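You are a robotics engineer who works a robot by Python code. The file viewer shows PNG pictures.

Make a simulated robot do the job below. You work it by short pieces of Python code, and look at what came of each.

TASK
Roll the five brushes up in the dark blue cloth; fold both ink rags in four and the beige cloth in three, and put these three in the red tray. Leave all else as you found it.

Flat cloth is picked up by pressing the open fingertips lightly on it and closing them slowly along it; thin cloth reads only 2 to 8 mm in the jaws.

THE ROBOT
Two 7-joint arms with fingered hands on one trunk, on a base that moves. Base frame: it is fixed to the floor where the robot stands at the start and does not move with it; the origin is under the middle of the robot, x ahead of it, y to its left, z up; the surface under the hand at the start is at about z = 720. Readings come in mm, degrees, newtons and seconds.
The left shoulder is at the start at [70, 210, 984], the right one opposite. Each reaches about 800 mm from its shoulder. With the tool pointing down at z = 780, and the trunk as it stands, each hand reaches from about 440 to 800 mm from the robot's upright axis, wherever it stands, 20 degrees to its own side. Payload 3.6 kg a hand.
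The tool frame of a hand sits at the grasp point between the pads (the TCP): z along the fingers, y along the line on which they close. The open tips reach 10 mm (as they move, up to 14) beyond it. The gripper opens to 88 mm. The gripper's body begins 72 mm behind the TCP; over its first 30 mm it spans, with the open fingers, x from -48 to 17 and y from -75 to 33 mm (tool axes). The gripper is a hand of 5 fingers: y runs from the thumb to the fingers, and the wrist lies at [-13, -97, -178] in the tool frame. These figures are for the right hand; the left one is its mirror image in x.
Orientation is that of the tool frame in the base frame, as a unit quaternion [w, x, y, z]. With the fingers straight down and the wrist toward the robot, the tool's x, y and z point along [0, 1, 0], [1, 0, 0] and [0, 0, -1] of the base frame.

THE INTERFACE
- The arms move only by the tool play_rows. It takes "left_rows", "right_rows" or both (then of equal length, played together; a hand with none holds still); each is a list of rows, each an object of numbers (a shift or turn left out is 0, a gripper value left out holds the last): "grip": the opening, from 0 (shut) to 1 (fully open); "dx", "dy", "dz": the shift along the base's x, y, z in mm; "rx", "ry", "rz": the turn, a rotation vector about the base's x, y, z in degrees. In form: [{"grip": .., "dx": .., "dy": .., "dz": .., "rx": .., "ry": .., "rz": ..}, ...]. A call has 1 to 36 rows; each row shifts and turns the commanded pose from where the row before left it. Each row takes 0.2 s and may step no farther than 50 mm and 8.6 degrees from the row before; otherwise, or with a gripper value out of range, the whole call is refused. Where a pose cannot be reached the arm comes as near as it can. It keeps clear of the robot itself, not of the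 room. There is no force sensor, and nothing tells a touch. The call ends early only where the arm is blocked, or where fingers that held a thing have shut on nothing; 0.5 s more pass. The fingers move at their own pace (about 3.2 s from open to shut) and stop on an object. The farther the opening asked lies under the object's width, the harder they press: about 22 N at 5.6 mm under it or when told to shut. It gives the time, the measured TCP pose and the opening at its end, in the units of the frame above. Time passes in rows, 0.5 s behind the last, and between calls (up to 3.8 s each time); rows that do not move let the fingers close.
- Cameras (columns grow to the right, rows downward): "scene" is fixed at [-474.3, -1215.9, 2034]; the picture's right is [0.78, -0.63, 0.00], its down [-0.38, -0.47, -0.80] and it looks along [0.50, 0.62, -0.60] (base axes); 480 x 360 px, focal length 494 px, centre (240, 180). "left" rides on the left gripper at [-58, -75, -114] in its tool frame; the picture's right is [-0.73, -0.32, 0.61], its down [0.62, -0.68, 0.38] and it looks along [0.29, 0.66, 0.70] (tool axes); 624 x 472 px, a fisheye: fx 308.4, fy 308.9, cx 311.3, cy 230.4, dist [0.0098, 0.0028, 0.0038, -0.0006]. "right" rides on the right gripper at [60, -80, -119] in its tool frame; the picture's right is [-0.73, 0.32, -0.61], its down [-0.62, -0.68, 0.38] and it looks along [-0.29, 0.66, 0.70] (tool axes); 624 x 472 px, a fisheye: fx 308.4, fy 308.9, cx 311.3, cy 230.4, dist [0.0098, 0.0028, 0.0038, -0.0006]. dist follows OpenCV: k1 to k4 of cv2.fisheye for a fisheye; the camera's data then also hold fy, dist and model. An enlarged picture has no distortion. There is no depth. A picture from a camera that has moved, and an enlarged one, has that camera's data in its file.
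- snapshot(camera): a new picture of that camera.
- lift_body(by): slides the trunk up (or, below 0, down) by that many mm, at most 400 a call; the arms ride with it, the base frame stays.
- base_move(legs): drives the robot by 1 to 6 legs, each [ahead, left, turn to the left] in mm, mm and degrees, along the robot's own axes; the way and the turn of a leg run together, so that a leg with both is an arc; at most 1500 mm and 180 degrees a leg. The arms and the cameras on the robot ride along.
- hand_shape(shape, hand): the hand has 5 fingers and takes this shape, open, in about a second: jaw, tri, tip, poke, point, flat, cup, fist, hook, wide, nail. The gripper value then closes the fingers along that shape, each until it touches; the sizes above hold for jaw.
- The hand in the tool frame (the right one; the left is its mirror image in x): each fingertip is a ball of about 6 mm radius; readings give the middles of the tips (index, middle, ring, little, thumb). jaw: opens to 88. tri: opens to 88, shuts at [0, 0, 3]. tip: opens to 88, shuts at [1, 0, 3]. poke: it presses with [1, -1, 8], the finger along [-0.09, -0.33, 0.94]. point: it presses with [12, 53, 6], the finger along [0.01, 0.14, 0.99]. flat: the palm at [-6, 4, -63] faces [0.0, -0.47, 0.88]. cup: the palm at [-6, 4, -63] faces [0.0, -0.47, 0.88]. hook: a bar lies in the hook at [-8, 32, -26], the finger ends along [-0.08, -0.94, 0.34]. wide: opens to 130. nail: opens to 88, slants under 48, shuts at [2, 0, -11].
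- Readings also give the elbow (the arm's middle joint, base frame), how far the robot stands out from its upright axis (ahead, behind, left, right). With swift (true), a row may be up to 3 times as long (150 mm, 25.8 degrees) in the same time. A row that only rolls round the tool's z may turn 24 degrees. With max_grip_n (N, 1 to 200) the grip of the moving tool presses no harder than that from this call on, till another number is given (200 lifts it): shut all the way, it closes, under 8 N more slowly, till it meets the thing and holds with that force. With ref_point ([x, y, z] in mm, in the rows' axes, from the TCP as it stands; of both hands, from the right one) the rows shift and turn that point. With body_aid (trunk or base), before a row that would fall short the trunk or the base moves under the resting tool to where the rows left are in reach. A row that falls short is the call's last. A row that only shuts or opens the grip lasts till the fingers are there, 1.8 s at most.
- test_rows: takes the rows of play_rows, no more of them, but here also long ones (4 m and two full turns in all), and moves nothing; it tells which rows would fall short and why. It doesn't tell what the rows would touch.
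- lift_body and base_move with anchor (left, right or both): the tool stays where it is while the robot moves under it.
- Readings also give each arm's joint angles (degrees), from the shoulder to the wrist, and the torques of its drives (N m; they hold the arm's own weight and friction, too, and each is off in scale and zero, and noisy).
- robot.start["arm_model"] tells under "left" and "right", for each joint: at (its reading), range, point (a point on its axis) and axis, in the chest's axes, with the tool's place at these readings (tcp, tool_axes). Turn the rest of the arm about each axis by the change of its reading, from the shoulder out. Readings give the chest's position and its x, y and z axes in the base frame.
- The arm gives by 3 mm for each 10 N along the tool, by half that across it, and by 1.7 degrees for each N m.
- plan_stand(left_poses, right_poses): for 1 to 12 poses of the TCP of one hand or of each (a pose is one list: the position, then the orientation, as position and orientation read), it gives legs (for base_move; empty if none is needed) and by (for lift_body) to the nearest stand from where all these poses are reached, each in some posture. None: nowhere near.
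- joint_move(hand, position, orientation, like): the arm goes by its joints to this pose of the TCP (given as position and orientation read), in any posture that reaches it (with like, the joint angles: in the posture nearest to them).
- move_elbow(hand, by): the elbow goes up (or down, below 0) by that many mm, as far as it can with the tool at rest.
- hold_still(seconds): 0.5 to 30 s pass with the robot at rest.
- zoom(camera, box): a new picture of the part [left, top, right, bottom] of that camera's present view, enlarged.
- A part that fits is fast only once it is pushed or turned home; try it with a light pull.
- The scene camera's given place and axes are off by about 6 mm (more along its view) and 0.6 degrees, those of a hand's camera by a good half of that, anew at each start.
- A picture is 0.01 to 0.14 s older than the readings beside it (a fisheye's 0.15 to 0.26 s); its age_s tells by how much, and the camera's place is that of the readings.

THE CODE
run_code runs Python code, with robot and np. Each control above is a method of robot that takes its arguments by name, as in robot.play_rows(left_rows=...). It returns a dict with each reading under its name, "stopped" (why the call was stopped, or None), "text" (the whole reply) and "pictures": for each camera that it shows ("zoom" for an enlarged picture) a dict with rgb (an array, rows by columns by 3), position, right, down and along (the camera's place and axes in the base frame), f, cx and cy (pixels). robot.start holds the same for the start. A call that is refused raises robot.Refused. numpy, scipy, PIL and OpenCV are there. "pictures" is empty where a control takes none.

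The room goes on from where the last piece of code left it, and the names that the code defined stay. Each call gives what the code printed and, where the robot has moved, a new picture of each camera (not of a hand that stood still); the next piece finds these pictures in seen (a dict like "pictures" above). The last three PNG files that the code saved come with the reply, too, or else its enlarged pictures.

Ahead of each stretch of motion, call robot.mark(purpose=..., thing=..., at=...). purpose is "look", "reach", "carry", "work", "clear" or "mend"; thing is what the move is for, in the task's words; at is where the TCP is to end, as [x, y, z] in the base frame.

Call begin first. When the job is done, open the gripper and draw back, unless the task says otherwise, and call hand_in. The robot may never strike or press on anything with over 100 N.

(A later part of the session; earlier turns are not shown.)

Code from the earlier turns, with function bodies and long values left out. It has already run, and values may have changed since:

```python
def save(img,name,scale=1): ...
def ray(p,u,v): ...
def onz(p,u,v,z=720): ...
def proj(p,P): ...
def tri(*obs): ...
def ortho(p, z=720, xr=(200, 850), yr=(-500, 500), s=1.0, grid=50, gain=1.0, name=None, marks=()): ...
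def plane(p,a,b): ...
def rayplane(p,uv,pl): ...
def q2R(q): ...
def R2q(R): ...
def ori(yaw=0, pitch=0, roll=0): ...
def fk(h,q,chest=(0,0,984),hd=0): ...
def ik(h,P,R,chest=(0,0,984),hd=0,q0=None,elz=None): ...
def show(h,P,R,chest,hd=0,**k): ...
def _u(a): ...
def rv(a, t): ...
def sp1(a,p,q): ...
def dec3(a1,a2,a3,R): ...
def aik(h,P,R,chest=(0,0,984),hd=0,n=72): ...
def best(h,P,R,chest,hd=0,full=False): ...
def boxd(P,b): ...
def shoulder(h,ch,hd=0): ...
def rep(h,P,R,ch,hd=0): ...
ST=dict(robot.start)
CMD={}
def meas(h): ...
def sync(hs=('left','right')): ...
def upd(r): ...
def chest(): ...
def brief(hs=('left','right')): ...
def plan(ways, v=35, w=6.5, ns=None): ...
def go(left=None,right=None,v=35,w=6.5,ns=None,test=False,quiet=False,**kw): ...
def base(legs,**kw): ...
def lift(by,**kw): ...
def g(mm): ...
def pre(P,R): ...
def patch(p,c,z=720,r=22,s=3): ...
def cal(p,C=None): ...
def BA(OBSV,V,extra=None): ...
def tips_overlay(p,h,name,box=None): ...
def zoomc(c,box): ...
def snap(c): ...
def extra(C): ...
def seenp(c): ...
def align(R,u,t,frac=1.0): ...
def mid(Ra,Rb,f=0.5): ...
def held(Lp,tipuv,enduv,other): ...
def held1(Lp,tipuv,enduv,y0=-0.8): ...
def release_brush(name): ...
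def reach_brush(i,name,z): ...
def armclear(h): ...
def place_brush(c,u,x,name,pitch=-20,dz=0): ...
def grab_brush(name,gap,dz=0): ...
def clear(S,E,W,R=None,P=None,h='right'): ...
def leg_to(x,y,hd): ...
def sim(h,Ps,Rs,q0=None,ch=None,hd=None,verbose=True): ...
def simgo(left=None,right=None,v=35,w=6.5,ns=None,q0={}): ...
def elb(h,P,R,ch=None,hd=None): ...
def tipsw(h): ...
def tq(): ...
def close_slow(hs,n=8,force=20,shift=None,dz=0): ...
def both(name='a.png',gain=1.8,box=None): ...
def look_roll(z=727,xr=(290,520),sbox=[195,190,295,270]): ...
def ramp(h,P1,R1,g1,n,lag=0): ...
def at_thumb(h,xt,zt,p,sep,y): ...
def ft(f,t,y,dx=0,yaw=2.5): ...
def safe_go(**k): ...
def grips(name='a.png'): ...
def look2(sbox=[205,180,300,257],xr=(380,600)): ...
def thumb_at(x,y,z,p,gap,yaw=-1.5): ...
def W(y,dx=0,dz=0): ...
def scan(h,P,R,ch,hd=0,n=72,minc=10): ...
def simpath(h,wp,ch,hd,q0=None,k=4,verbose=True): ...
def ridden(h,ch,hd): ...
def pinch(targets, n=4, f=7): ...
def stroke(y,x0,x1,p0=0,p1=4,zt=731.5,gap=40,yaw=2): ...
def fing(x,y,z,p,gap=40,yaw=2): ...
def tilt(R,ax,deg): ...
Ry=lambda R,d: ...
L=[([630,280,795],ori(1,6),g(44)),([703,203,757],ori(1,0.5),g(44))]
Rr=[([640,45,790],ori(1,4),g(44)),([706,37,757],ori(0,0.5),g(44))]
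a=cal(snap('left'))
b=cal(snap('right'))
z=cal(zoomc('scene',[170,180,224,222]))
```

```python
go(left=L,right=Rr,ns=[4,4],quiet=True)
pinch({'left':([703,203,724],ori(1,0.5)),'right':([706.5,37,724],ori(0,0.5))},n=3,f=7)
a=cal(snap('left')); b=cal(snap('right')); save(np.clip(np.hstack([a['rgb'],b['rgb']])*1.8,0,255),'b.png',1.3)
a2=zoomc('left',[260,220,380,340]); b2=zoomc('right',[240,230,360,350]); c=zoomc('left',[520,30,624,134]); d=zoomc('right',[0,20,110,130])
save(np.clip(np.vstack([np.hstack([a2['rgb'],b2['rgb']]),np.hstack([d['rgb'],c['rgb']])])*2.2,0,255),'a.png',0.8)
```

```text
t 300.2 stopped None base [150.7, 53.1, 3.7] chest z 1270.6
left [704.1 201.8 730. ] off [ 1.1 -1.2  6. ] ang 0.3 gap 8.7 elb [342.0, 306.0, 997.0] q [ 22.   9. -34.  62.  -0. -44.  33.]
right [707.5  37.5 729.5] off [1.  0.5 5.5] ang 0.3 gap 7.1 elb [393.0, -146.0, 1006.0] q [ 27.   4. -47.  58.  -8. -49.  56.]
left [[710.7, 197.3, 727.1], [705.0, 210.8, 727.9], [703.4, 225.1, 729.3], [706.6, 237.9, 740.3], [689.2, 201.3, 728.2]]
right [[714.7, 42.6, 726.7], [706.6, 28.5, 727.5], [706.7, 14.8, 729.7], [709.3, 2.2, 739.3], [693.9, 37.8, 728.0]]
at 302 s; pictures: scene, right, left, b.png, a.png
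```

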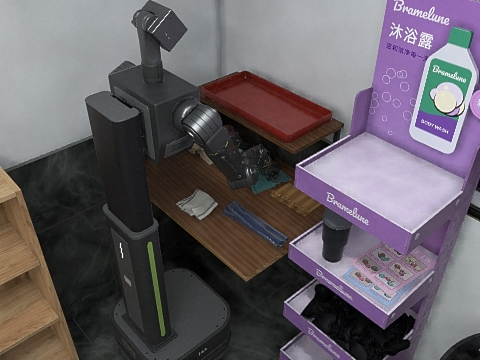

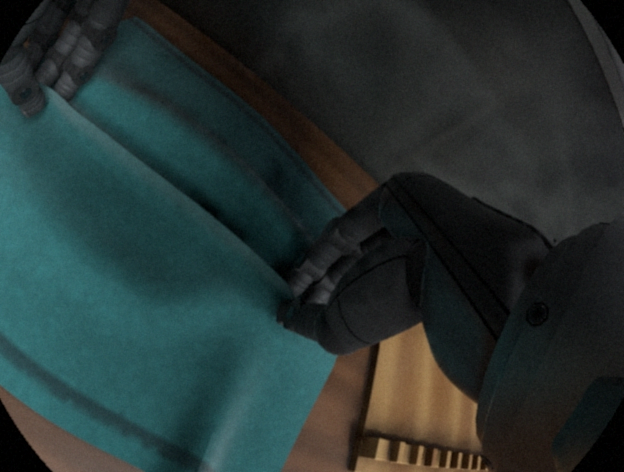

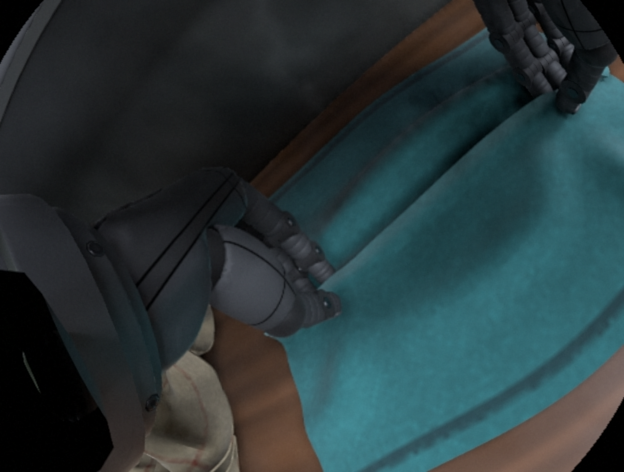

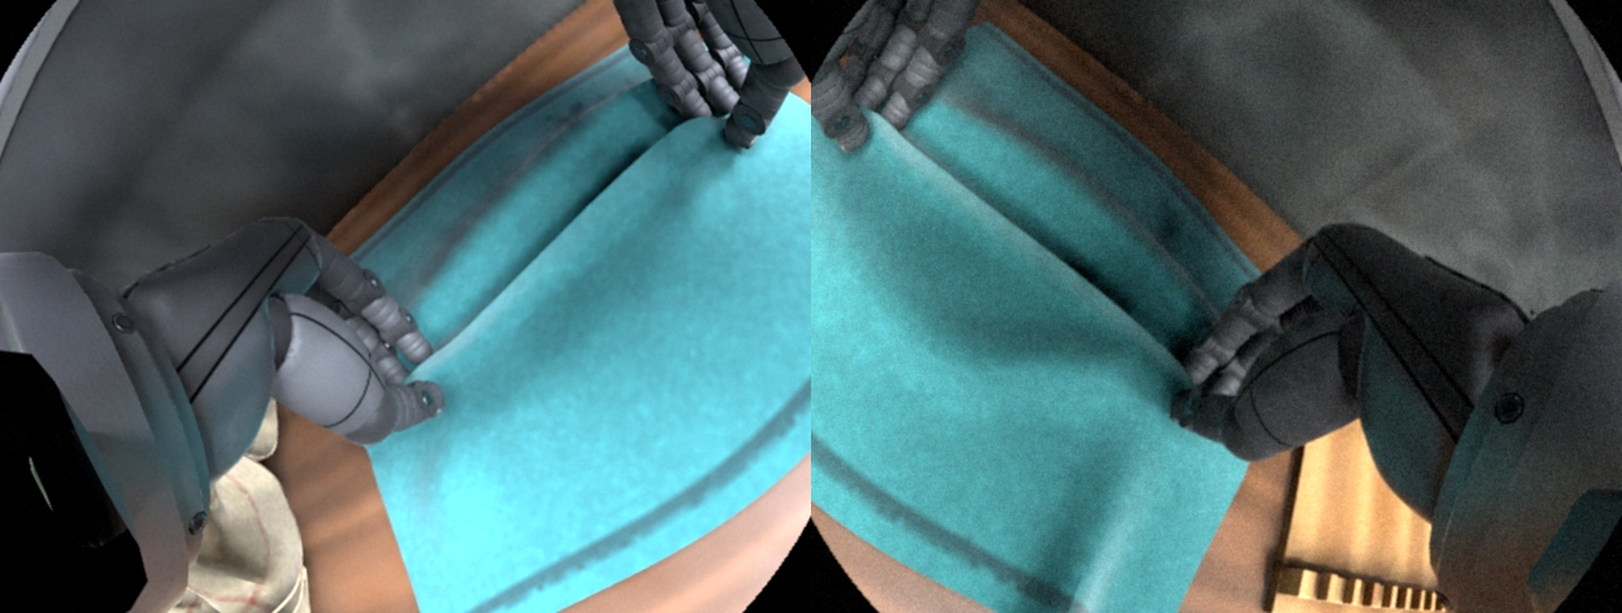

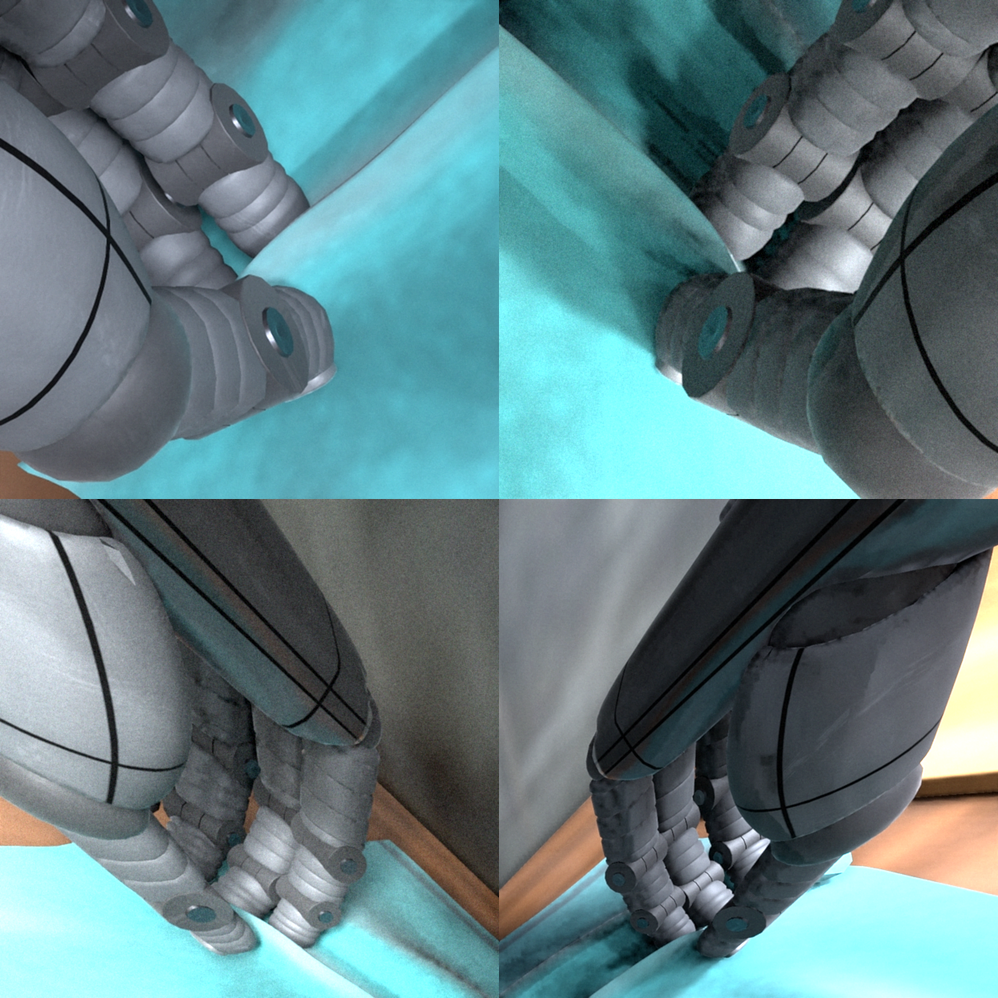

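```python
robot.mark(purpose='work',thing='teal ink rag',at=[590,235,865])
safe_go(left=[([703,203,729],None,None),([695,205,765],ori(1,8),None)],right=[([706.5,37,729],None,None),([698,39,765],ori(0,8),None)],ns=[2,3],max_grip_n=9)
a=cal(snap('left')); b=cal(snap('right')); save(np.clip(np.hstack([a['rgb'],b['rgb']])*1.8,0,255),'b.png',1.3)
```

```text
t 304.0 stopped None base [150.7, 53.1, 3.7] chest z 1270.4
left [695.1 204.6 765.3] off [ 0.1 -0.4  0.3] ang 0.0 gap 0.0 elb [305.0, 323.0, 984.0] q [ 15.  12. -32.  78.  -7. -45.  36.]
right [697.6  38.9 764.4] off [-0.4 -0.1 -0.6] ang 0.3 gap 0.5 elb [369.0, -172.0, 993.0] q [ 22.   9. -49.  73. -16. -54.  61.]
at 304 s; pictures: scene, right, left, b.png
```

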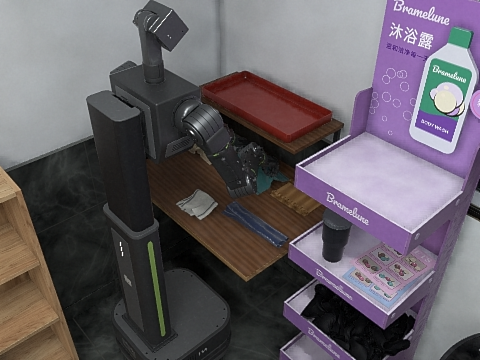

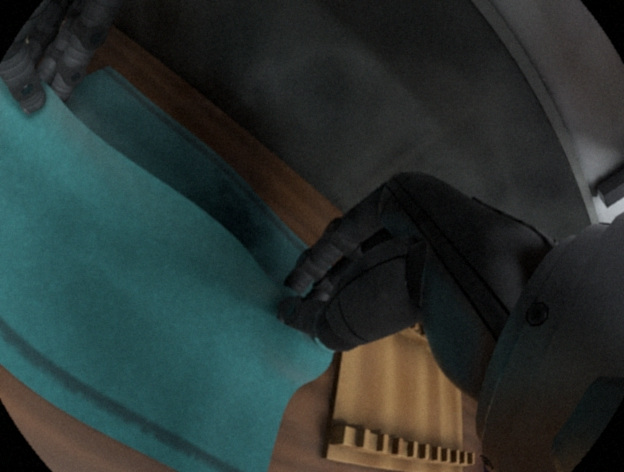

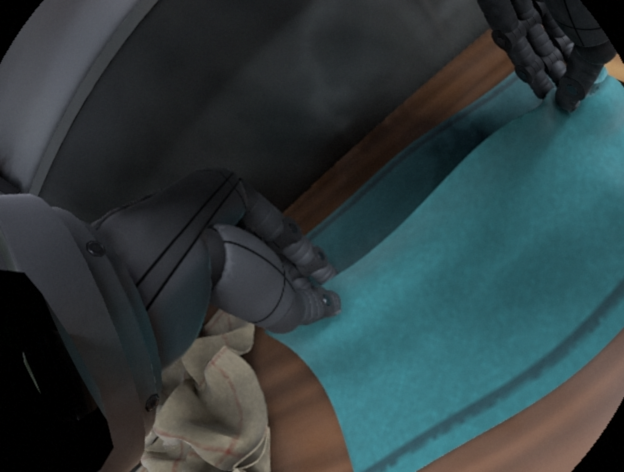

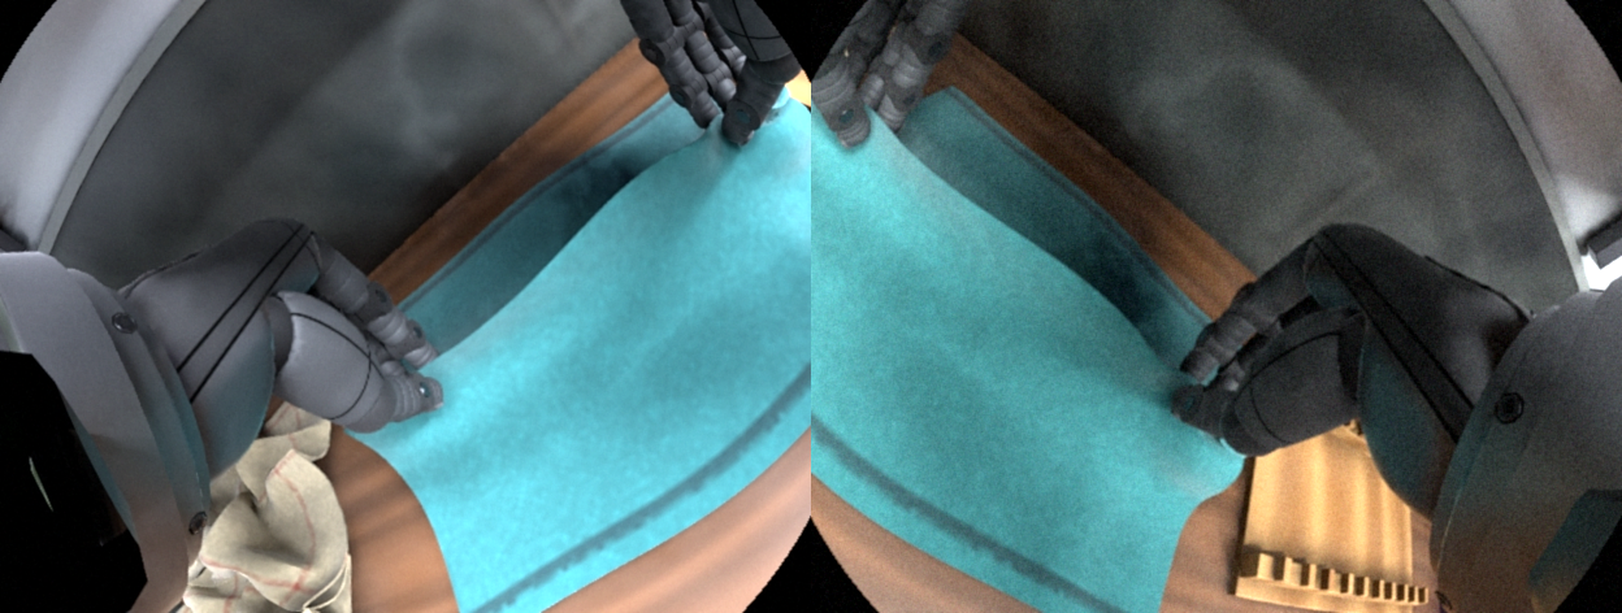

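```python
L=[([672,215,820],ori(1,22),None),([630,238,862],ori(1,35),None)]; Rr=[([675,49,820],ori(0,22),None),([633,72,862],ori(0,35),None)]
simgo(left=L,right=Rr,ns=[4,4])
safe_go(left=L,right=Rr,ns=[4,4],max_grip_n=9)
a=cal(snap('left')); b=cal(snap('right')); save(np.clip(np.hstack([a['rgb'],b['rgb']])*1.8,0,255),'b.png',1.3)
z=cal(zoomc('scene',[210,130,310,205])); save(np.clip(z['rgb']*1.7,0,255),'c.png',2)
```

```text
left worst (50, 'shelf', 2, array([280., 335., 979.])) | min margin 35 max jump 5 | end (93, 'lwall') [174. 347. 975.] [-11.  17. -21. 108. -36. -29.  51.]
right worst (49, 'shelf', 3, array([ 343., -186.,  985.])) | min margin 20 max jump 6 | end (94, 'shelf') [ 294. -186.  970.] [  7.  11. -55.  97. -55. -61.  77.]
t 306.2 stopped None base [150.7, 53.1, 3.7] chest z 1271.1
left [630.5 238.  861.6] off [ 0.5  0.  -0.4] ang 0.2 gap 0.0 elb [172.0, 343.0, 975.0] q [-11.  17. -21. 108. -35. -28.  50.]
right [633.4  71.9 861.5] off [ 0.4 -0.1 -0.5] ang 0.2 gap 0.5 elb [297.0, -190.0, 971.0] q [  8.  12. -55.  97. -55. -62.  78.]
at 308 s; pictures: scene, right, left, b.png, c.png
```

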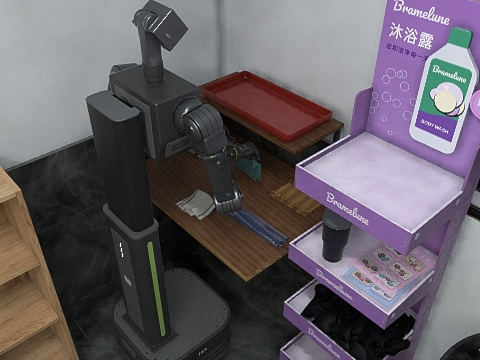

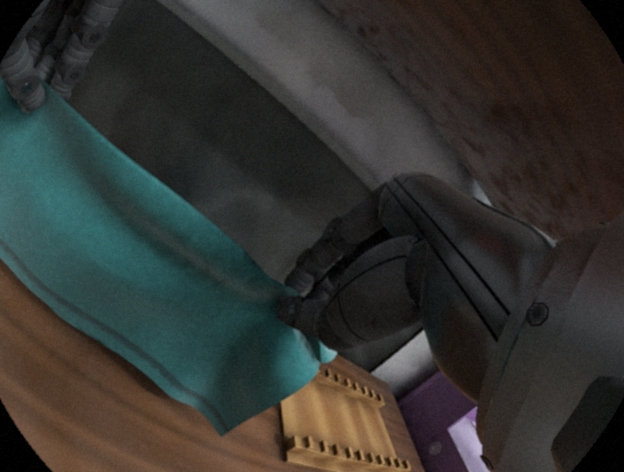

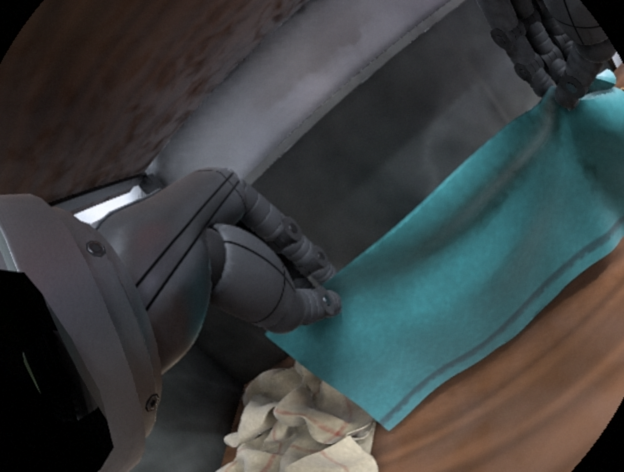

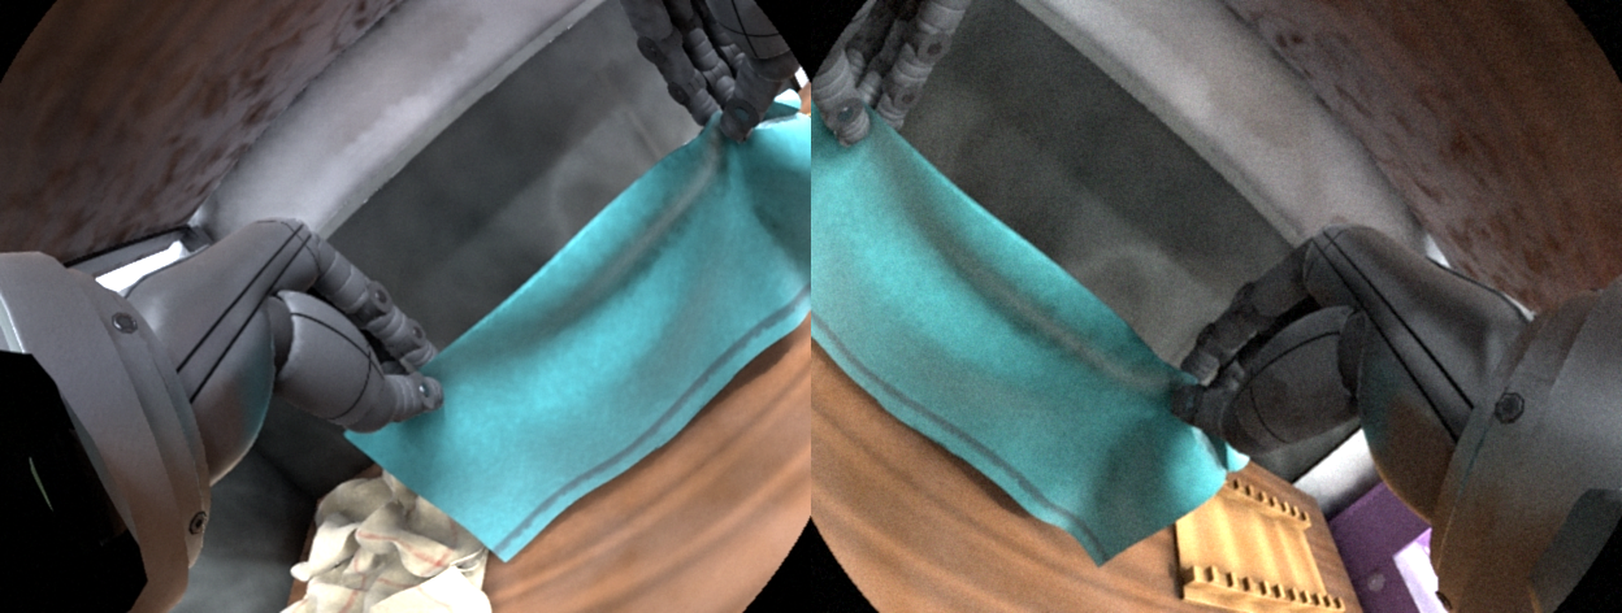

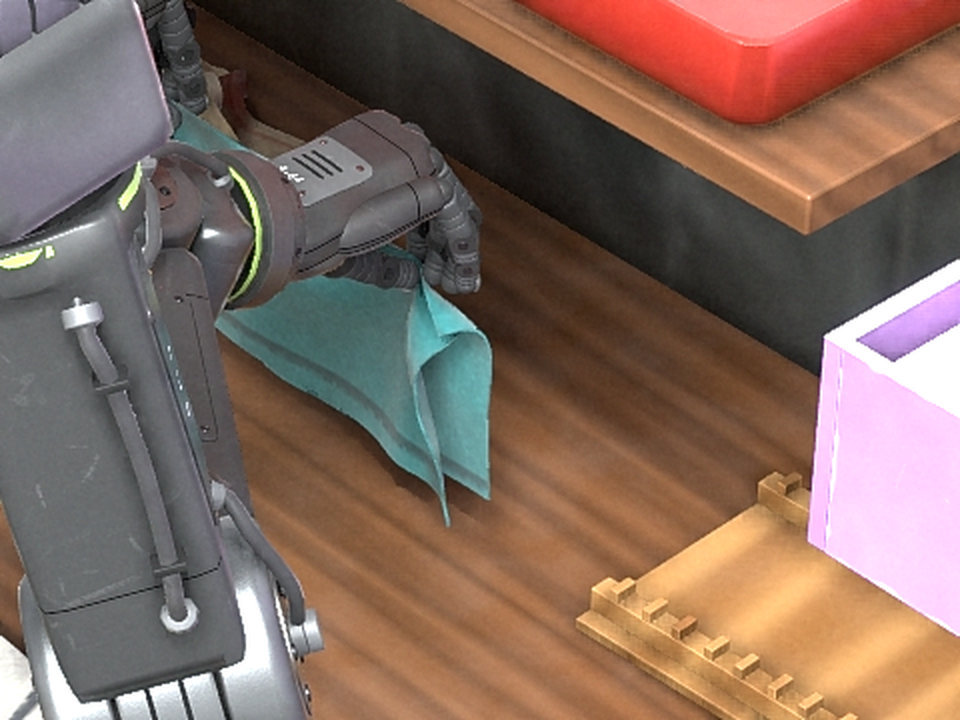

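```python
X,e=tri((z,447/2,527/2),(b,223.7,435)); print(X,e)
for (u,v) in [(490,500),(422,290),(490,340),(425,370)]:
    o,d=ray(z,u/2,v/2); print((u,v),(o+d*(X[1]-o[1])/d[1]).round(1))
o,d=ray(a,503/1.3,562/1.3); print([(o+d*(yy-o[1])/d[1]).round(0) for yy in (270,278,285)])
z2=cal(zoomc('scene',[242,152,272,190])); save(np.clip(z2['rgb']*2,0,255),'c.png',2)
```

```text
[624.6  34.3 738.3] [1.3, 1.3]
(490, 500) [648.5  34.3 740.8]
(422, 290) [605.1  34.3 874. ]
(490, 340) [644.9  34.3 830.2]
(425, 370) [608.1  34.3 830.7]
[array([608., 270., 758.]), array([617., 278., 744.]), array([626., 285., 732.])]
at 308 s; pictures: c.png
```

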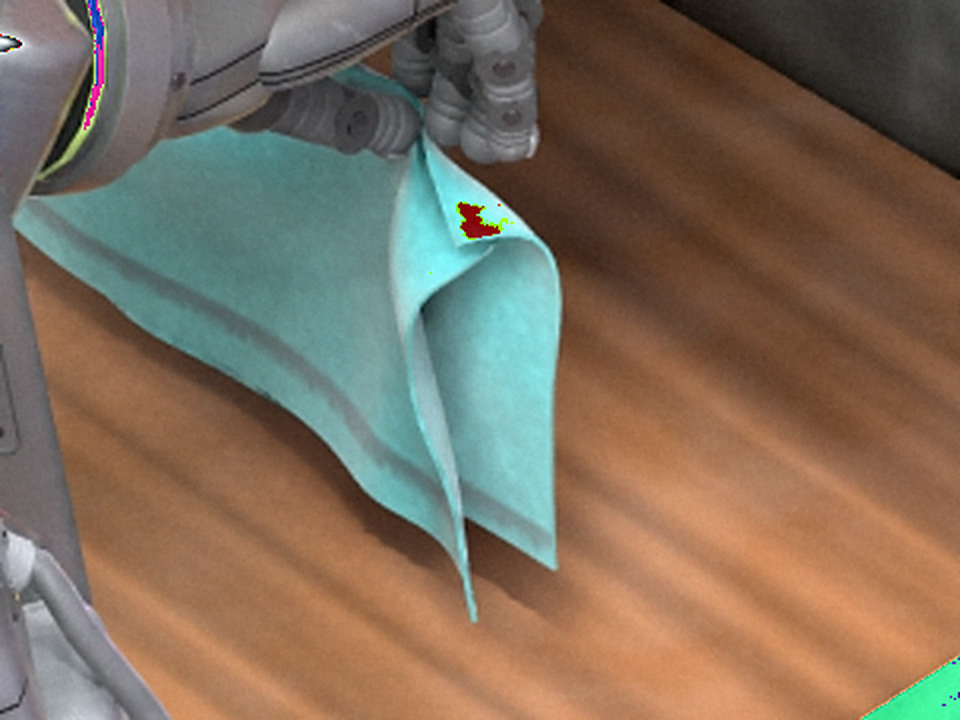

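```python
def TW(y,dx):
    return [([618+dx,y,843],ori(0.5,36),None),([578+dx,y,831],ori(0.5,38),None),([535+dx,y,799],ori(0.5,38),None),([502+dx,y,767],ori(0.5,35),None),([481+dx,y,738],ori(0.5,29),None)]
L=TW(238,0); Rr=TW(72,2)
simgo(left=L,right=Rr,ns=[2,3,3,3,2])
robot.mark(purpose='work',thing='teal ink rag',at=[481,238,738])
safe_go(left=L,right=Rr,ns=[2,3,3,3,2],max_grip_n=9)
a=cal(snap('left')); b=cal(snap('right')); save(np.clip(np.hstack([a['rgb'],b['rgb']])*1.8,0,255),'b.png',1.3)
z=cal(zoomc('scene',[195,145,285,212])); save(np.clip(z['rgb']*1.7,0,255),'c.png',2)
```

```text
left worst (65, 'table', 13, array([  62.,  233., 1002.])) | min margin 15 max jump 6 | end (65, 'table') [  62.  233. 1002.] [-34.  -5.  -0.  98. -62.   4.  56.]
right worst (65, 'table', 13, array([ 218., -192.,  966.])) | min margin 16 max jump 3 | end (65, 'table') [ 218. -192.  966.] [ -6.  12. -65.  85. -72. -64. 100.]
t 311.4 stopped None base [150.7, 53.1, 3.7] chest z 1271.2
left [481.9 238.1 737.9] off [ 0.9  0.1 -0.1] ang 0.2 gap 0.0 elb [62.0, 240.0, 1001.0] q [-34.  -3.  -2.  98. -39.   3.  35.]
right [482.2  71.7 737.9] off [-0.8 -0.3 -0.1] ang 0.2 gap 0.5 elb [216.0, -193.0, 966.0] q [ -6.  12. -64.  85. -73. -63.  99.]
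at 311 s; pictures: scene, right, left, b.png, c.png
```

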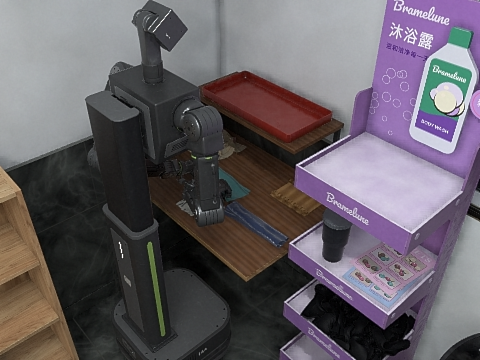

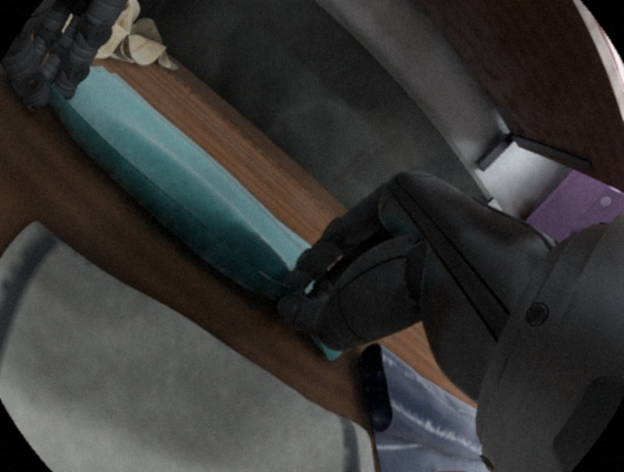

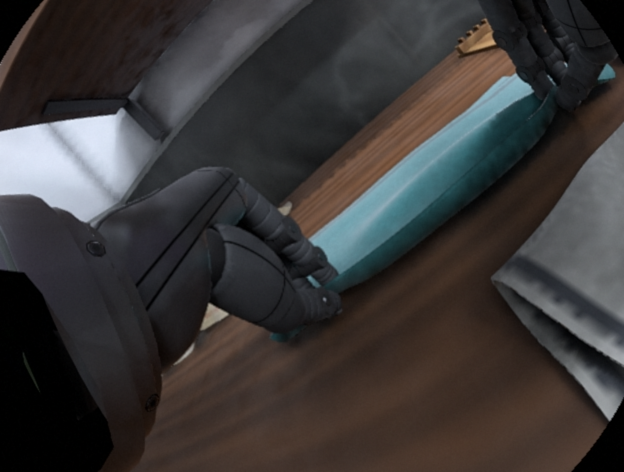

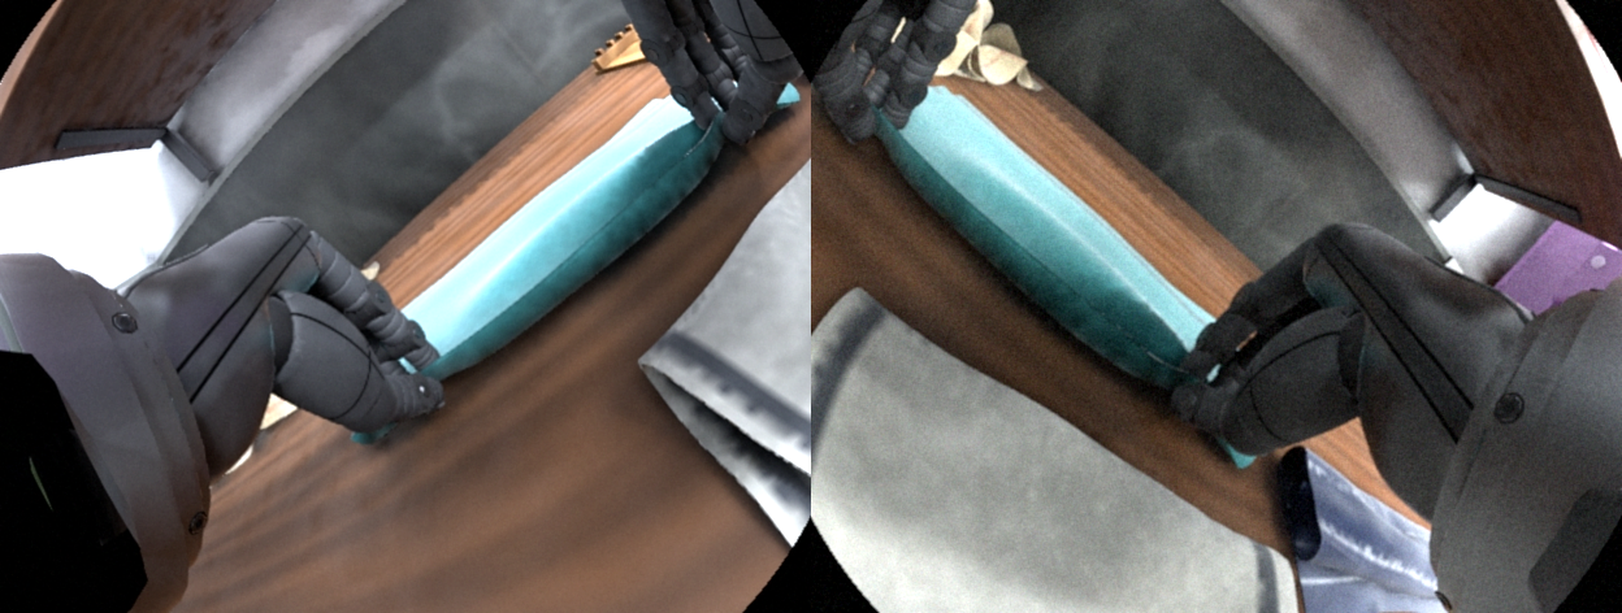

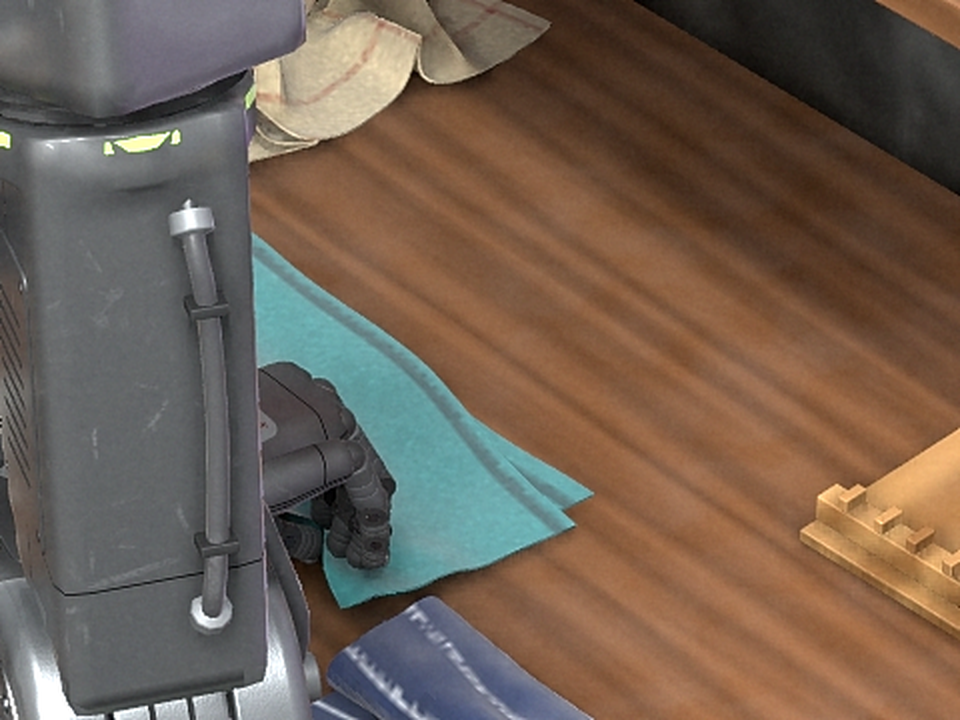

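```python
L=[([479,238,745],None,g(26)),([472,245,780],ori(0.5,25),g(36)),([490,330,815],ori(0,16),g(40)),([505,385,822],ori(0,10),g(40))]
Rr=[([481,72,745],None,g(26)),([476,74,780],ori(3,22),g(36)),([505,115,805],ori(45,10),g(48)),([542,157,778],ori(90,0.5),g(54))]
simgo(left=L,right=Rr,ns=[4,2,6,6]); go(left=L,right=Rr,ns=[4,2,6,6],test=True)
robot.mark(purpose='reach',thing='teal ink rag',at=[542,157,725])
safe_go(left=L,right=Rr,ns=[4,2,6,6],max_grip_n=200)
a=cal(snap('left')); b=cal(snap('right')); save(np.clip(np.hstack([a['rgb'],b['rgb']])*1.6,0,255),'b.png',1.3)
z=cal(zoomc('scene',[195,145,285,212])); save(np.clip(z['rgb']*1.7,0,255),'c.png',2)
save(np.vstack([ortho(p,z=724,xr=(450,640),yr=(0,320),s=2.5,gain=1.5,grid=20) for p in (a,b)]),'a.png')
```

```text
left worst (-26, 'lwall', 18, array([ 105.,  466., 1059.])) | min margin 20 max jump 8 | end (-26, 'lwall') [ 105.  466. 1059.] [-30.  42.  -4. 117.  12. -35.  30.]
right worst (2, 'shelf', 18, array([ 479., -191., 1089.])) | min margin 15 max jump 21 | end (2, 'shelf') [ 479. -191. 1089.] [  54.   15. -101.   79.   71.  -30.  -21.]
n 18 max step 20 ['every row is in reach']
t 316.3 stopped stopped in row 18 (left hand): the arm was blocked; the commanded pose is now the measured one base [150.8, 53.2, 3.7] chest z 1271.5
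left [503.  370.2 821.2] off [ -2.  -14.8  -0.8] ang 1.6 gap 39.8 elb [101.0, 461.0, 1060.0] q [-31.  42.  -5. 118.   7. -34.  35.]
right [532.3 144.5 787.1] off [ -9.7 -12.5   9.1] ang 10.0 gap 52.2 elb [459.0, -220.0, 1070.0] q [ 48.  20. -95.  89.  47. -32.   2.]
t: 316.3
left_position: [503.0, 370.2, 821.2]
left_orientation: [0.07, 0.702, 0.705, 0.072]
left_finger_gap: 39.8
left_shape: jaw
left_fingertips: [[-4.7, 26.2, 3.0], [8.4, 26.3, 3.0], [23.0, 25.4, -0.5], [36.3, 28.3, -9.8], [0.4, -26.7, 1.7]]
left_joint angles: [-31.1, 41.9, -5.4, 117.5, 6.6, -33.6, 34.6]
left_joint torques: [2.03, 8.54, 3.78, 4.62, -0.28, 0.51, -0.03]
left_elbow: [101.0, 461.0, 1060.0]
right_position: [532.3, 144.5, 787.1]
right_orientation: [0.006, 0.085, 0.996, 0.024]
right_finger_gap: 52.2
right_shape: jaw
right_fingertips: [[4.6, 31.6, 3.2], [-8.9, 31.7, 3.1], [-22.9, 32.0, 0.0], [-35.6, 35.6, -9.2], [-0.4, -32.8, 1.6]]
right_joint angles: [47.7, 20.4, -95.0, 88.9, 47.0, -32.5, 1.8]
right_joint torques: [12.28, -2.25, 5.28, 3.82, 0.77, 0.32, -0.5]
right_elbow: [459.0, -220.0, 1070.0]
left joints allow a turn about the tool's z of: [40.0, -70.0]
right joints allow a turn about the tool's z of: [90.0, -120.0]
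trunk travel left (down, up): [-806.0, 134.0]
robot x, y, heading: [150.8, 53.2, 3.7]
stands out: [440.0, 270.0, 480.0, 360.0]
chest position: [154.3, 43.3, 1271.5]
chest axes: [[0.9978, 0.0663, -0.0013], [-0.0662, 0.9978, 0.0062], [0.0017, -0.0061, 1.0]]
stopped in row 18 (left hand): the arm was blocked; the commanded pose is now the measured one
at 316 s; pictures: scene, right, left, b.png, c.png, a.png
```

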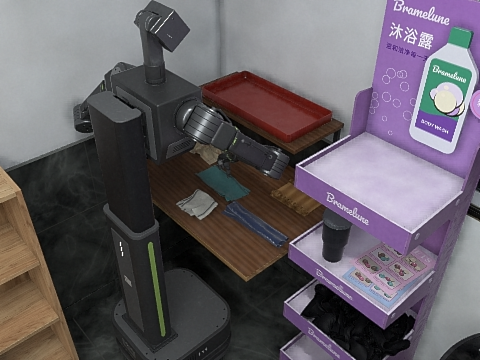

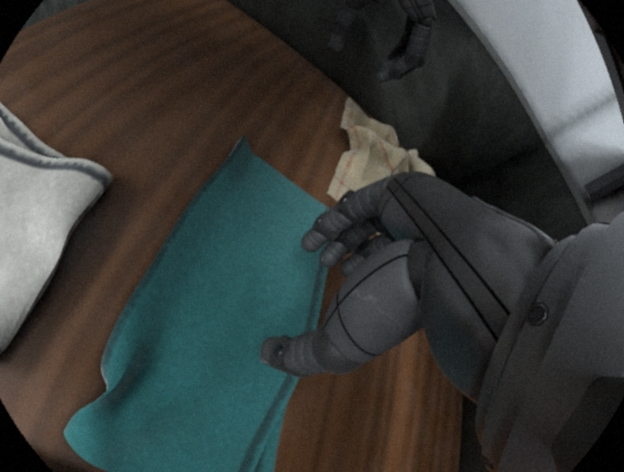

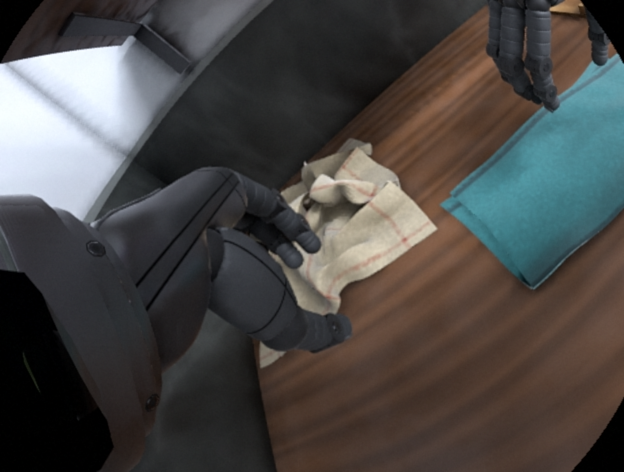

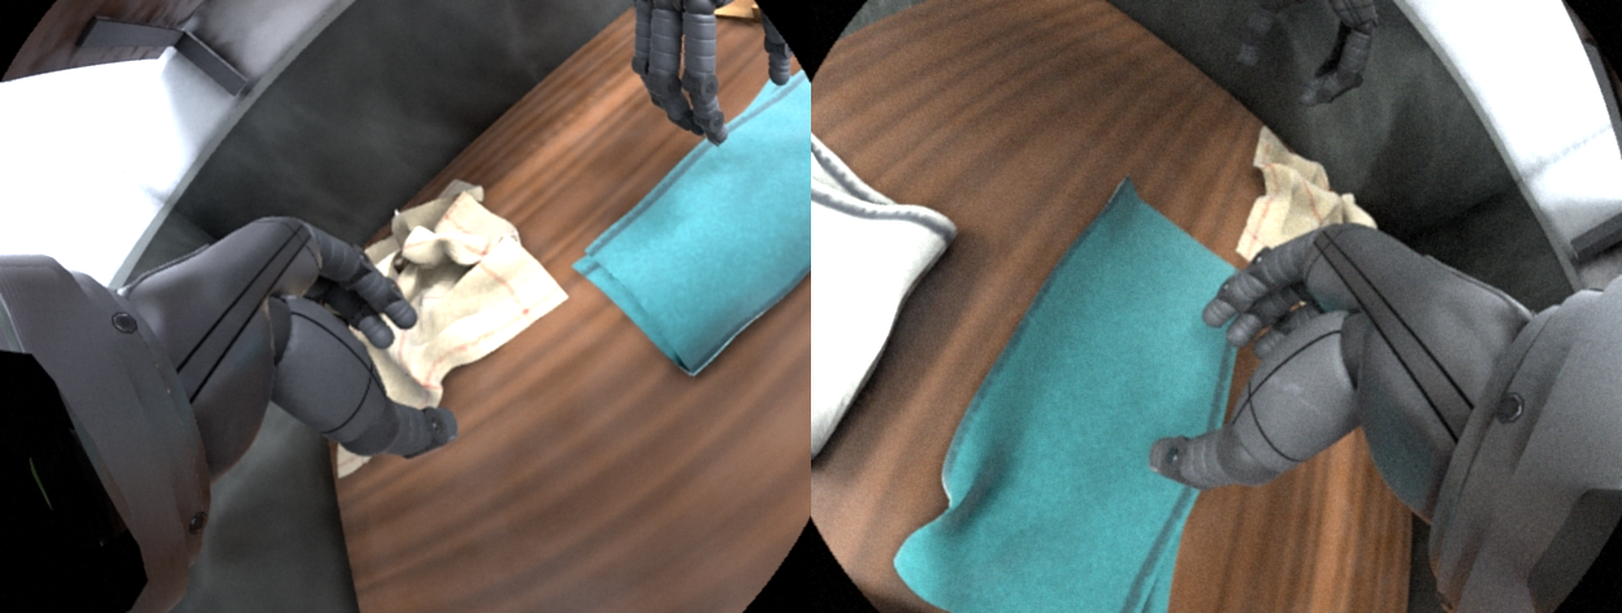

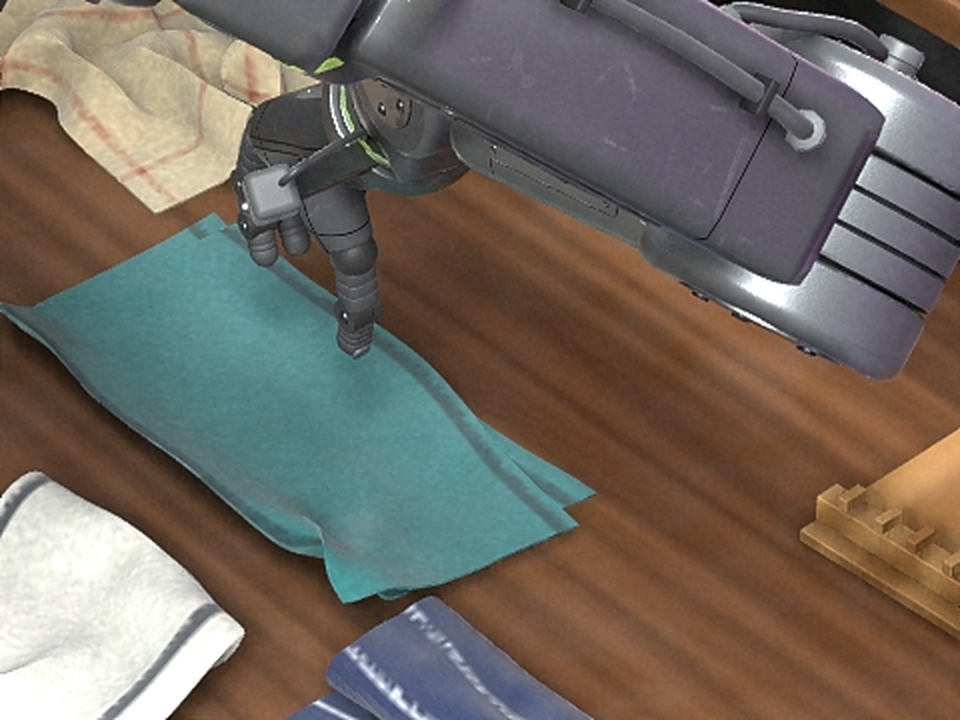

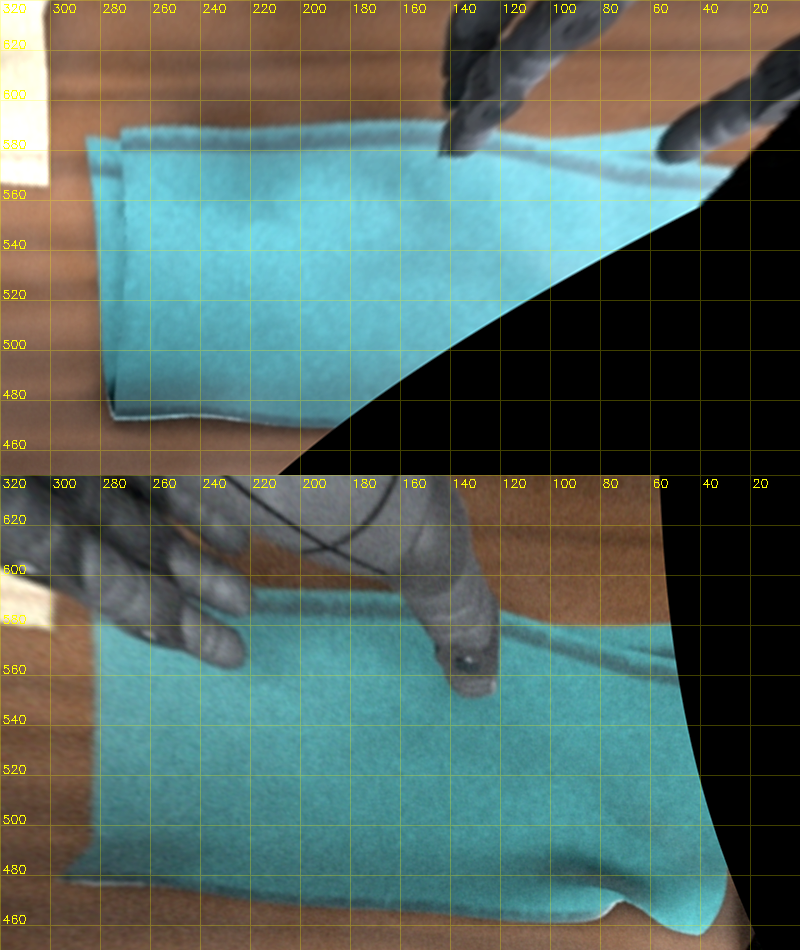

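```python
def clearance(left=None,right=None,v=35,w=6.5,ns=None,skip=0):
    ways={h:x for h,x in (('left',left),('right',right)) if x is not None}
    rows,poses,W_=plan(ways,v,w,ns); ch,hd=chest(); res={}
    for h in ways:
        q=np.array(ST[h+'_joint angles'],float); S=shoulder(h,ch,hd); out=[]
        for i,(P,R) in enumerate(zip(*poses[h])):
            Q,E,Wr,mg=aik(h,P,R,ch,hd,n=240)
            if len(Q)==0: out.append((-999,'unreachable',i,(0,0,0),0,0)); break
            cost=((Q-q)**2).sum(1)+2*np.maximum(0,10-mg)**2; j=np.argmin(cost); jump=np.abs(Q[j]-q).max(); q=Q[j]
            c=clear(S,E[j],Wr,R,P,h); out.append((c[0],c[1],i,tuple(int(t) for t in E[j].round(0)),round(mg[j]),round(jump)))
        w_=min(out[skip:],key=lambda o:o[0]); res[h]=(w_[0],min(o[4] for o in out[1:]),max(o[5] for o in out[1:]))
        print(h,'worst',w_[:4],'margin',res[h][1],'jump',res[h][2],'end',out[-1][:2],out[-1][3],q.round(0))
    return res
def cgo(minc=18,skip=0,maxjump=30,**k):
    res=clearance(left=k.get('left'),right=k.get('right'),ns=k.get('ns'),skip=skip)
    for h,(c,m,j) in res.items():
        assert c>=minc and j<=maxjump, f'{h}: clearance {c}, jump {j}: not moved'
    return safe_go(**k)
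robot.mark(purpose='mend',thing='left arm off the wall',at=[525,320,822])
cgo(left=[([525,320,822],ori(0,10),None)],ns=[3],minc=-15,skip=2)
print(ST['chest position'],ST['chest axes'][2],ST['stands out'])
elb('left',*CMD['left']); elb('right',[531,157,778],ori(90,0.5)); elb('right',[531,157,725],ori(90,0.5)); elb('right',[500,180,860],ori(90,30))
```

```text
left worst (-3, 'lwall', 2, (118, 443, 1034)) margin 25 jump 3 end (7, 'lwall') (128, 433, 1025) [-22.  35. -14. 119.   2. -44.  34.]
t 317.5 stopped None base [150.7, 53.1, 3.7] chest z 1270.8
left [524.3 323.9 821.2] off [-0.7  3.9 -0.8] ang 0.5 gap 39.8 elb [124.0, 432.1, 1026.0] q [-23.  35. -12. 119.   3. -43.  33.]
[153.9, 52.1, 1270.8] [0.0016, 0.0012, 1.0] [440.0, 270.0, 460.0, 360.0]
left [525. 320. 822.] 979:m25/c128 983:m25/c128 989:m25/c99 998:m25/c69 1009:m25/c39 1021:m25/c12 1035:m25/c-13 1051:m25/c-36 1067:m25/c-56 1085:m25/c-65 1103:m25/c-65 1121:m25/c-65 1139:m25/c-65 1156:m25/c-65 1173:m25/c-65 1189:m15/c-65 1204:m4/c-65
right [531, 157, 778] 980:m16/c37 980:m16/c37 987:m20/c37 987:m20/c37 995:m23/c37 995:m23/c37 1005:m27/c37 1005:m27/c37 1017:m31/c37 1017:m27/c37 1031:m36/c34 1031:m23/c34 1045:m40/c29 1045:m19/c29 1061:m40/c22 1061:m15/c22 1078:m12/c13 1078:m39/c13 1095:m39/c4 1095:m8/c4 1112:m35/c-4 1112:m3/c-4 1130:m28/c-11 1147:m22/c-15 1163:m15/c-18 1163:m2/c-18 1178:m9/c-20 1178:m9/c-20
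right [531, 157, 725] 983:m25/c86 983:m25/c86 988:m28/c85 988:m28/c85 995:m30/c82 995:m30/c82 1003:m32/c79 1003:m32/c79 1013:m34/c73 1013:m34/c73 1024:m32/c65 1024:m35/c65 1035:m29/c56 1035:m35/c56 1048:m35/c46 1048:m26/c46 1061:m23/c35 1061:m35/c35 1074:m21/c25 1074:m34/c25 1088:m32/c15 1088:m18/c15 1101:m17/c8 1101:m25/c8 1114:m18/c1 1114:m17/c1 1127:m12/c-4 1127:m12/c-4
right [500, 180, 860] 965:m19/c42 965:m20/c42 968:m25/c42 968:m25/c42 974:m30/c42 974:m30/c42 982:m35/c42 982:m36/c42 992:m41/c42 992:m41/c42 1004:m46/c42 1004:m46/c42 1019:m48/c42 1019:m48/c42 1034:m48/c26 1034:m48/c26 1051:m48/c12 1051:m48/c12 1069:m48/c5 1069:m48/c5 1088:m47/c7 1088:m42/c7 1107:m39/c13 1126:m31/c12 1145:m24/c6 1145:m9/c6 1164:m12/c0 1164:m18/c0 1181:m11/c-5 1181:m11/c-5 1197:m5/c-8 1197:m5/c-8
at 318 s; pictures: scene, right, left
```

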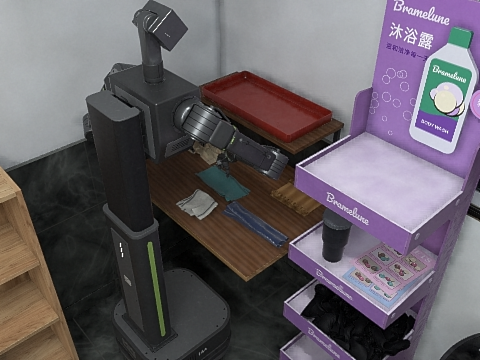

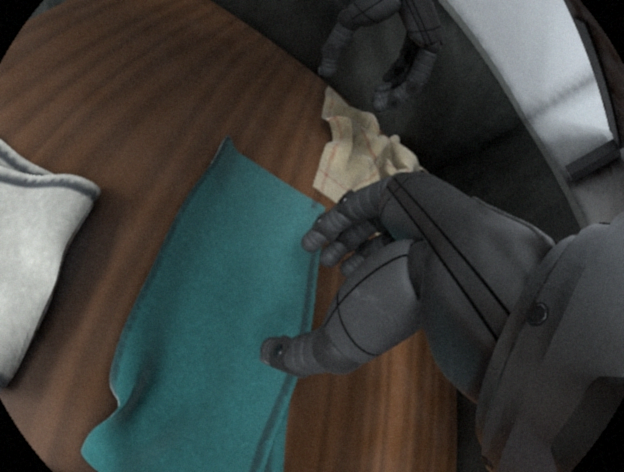

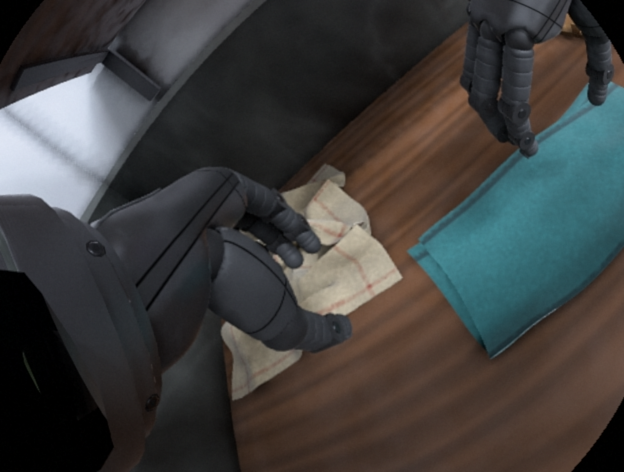

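```python
robot.mark(purpose='mend',thing='elbows clear of wall and shelf',at=[525,320,822])
r=robot.move_elbow(hand='left',by=-30); upd(r)
r=robot.move_elbow(hand='right',by=-70); upd(r); sync(); brief()
a=cal(snap('left')); b=cal(snap('right')); z=cal(zoomc('scene',[190,145,280,212]))
save(np.vstack([ortho(p,z=724,xr=(440,620),yr=(0,320),s=2.5,gain=1.5,grid=20) for p in (a,b,z)]),'a.png')
```

```text
t 319.9 stopped None base [150.7, 53.1, 3.7] chest z 1270.2
left [524.6 323.5 820.7] off [0. 0. 0.] ang 0.0 gap 39.8 elb [108.0, 379.0, 1002.0] q [-25.  23.  -4. 119.   9. -45.  14.]
right [531.3 147.1 787.2] off [0. 0. 0.] ang 0.0 gap 52.2 elb [374.0, -209.0, 1000.0] q [ 24.  17. -63.  90.  42. -49. -23.]
at 320 s; pictures: scene, a.png
```

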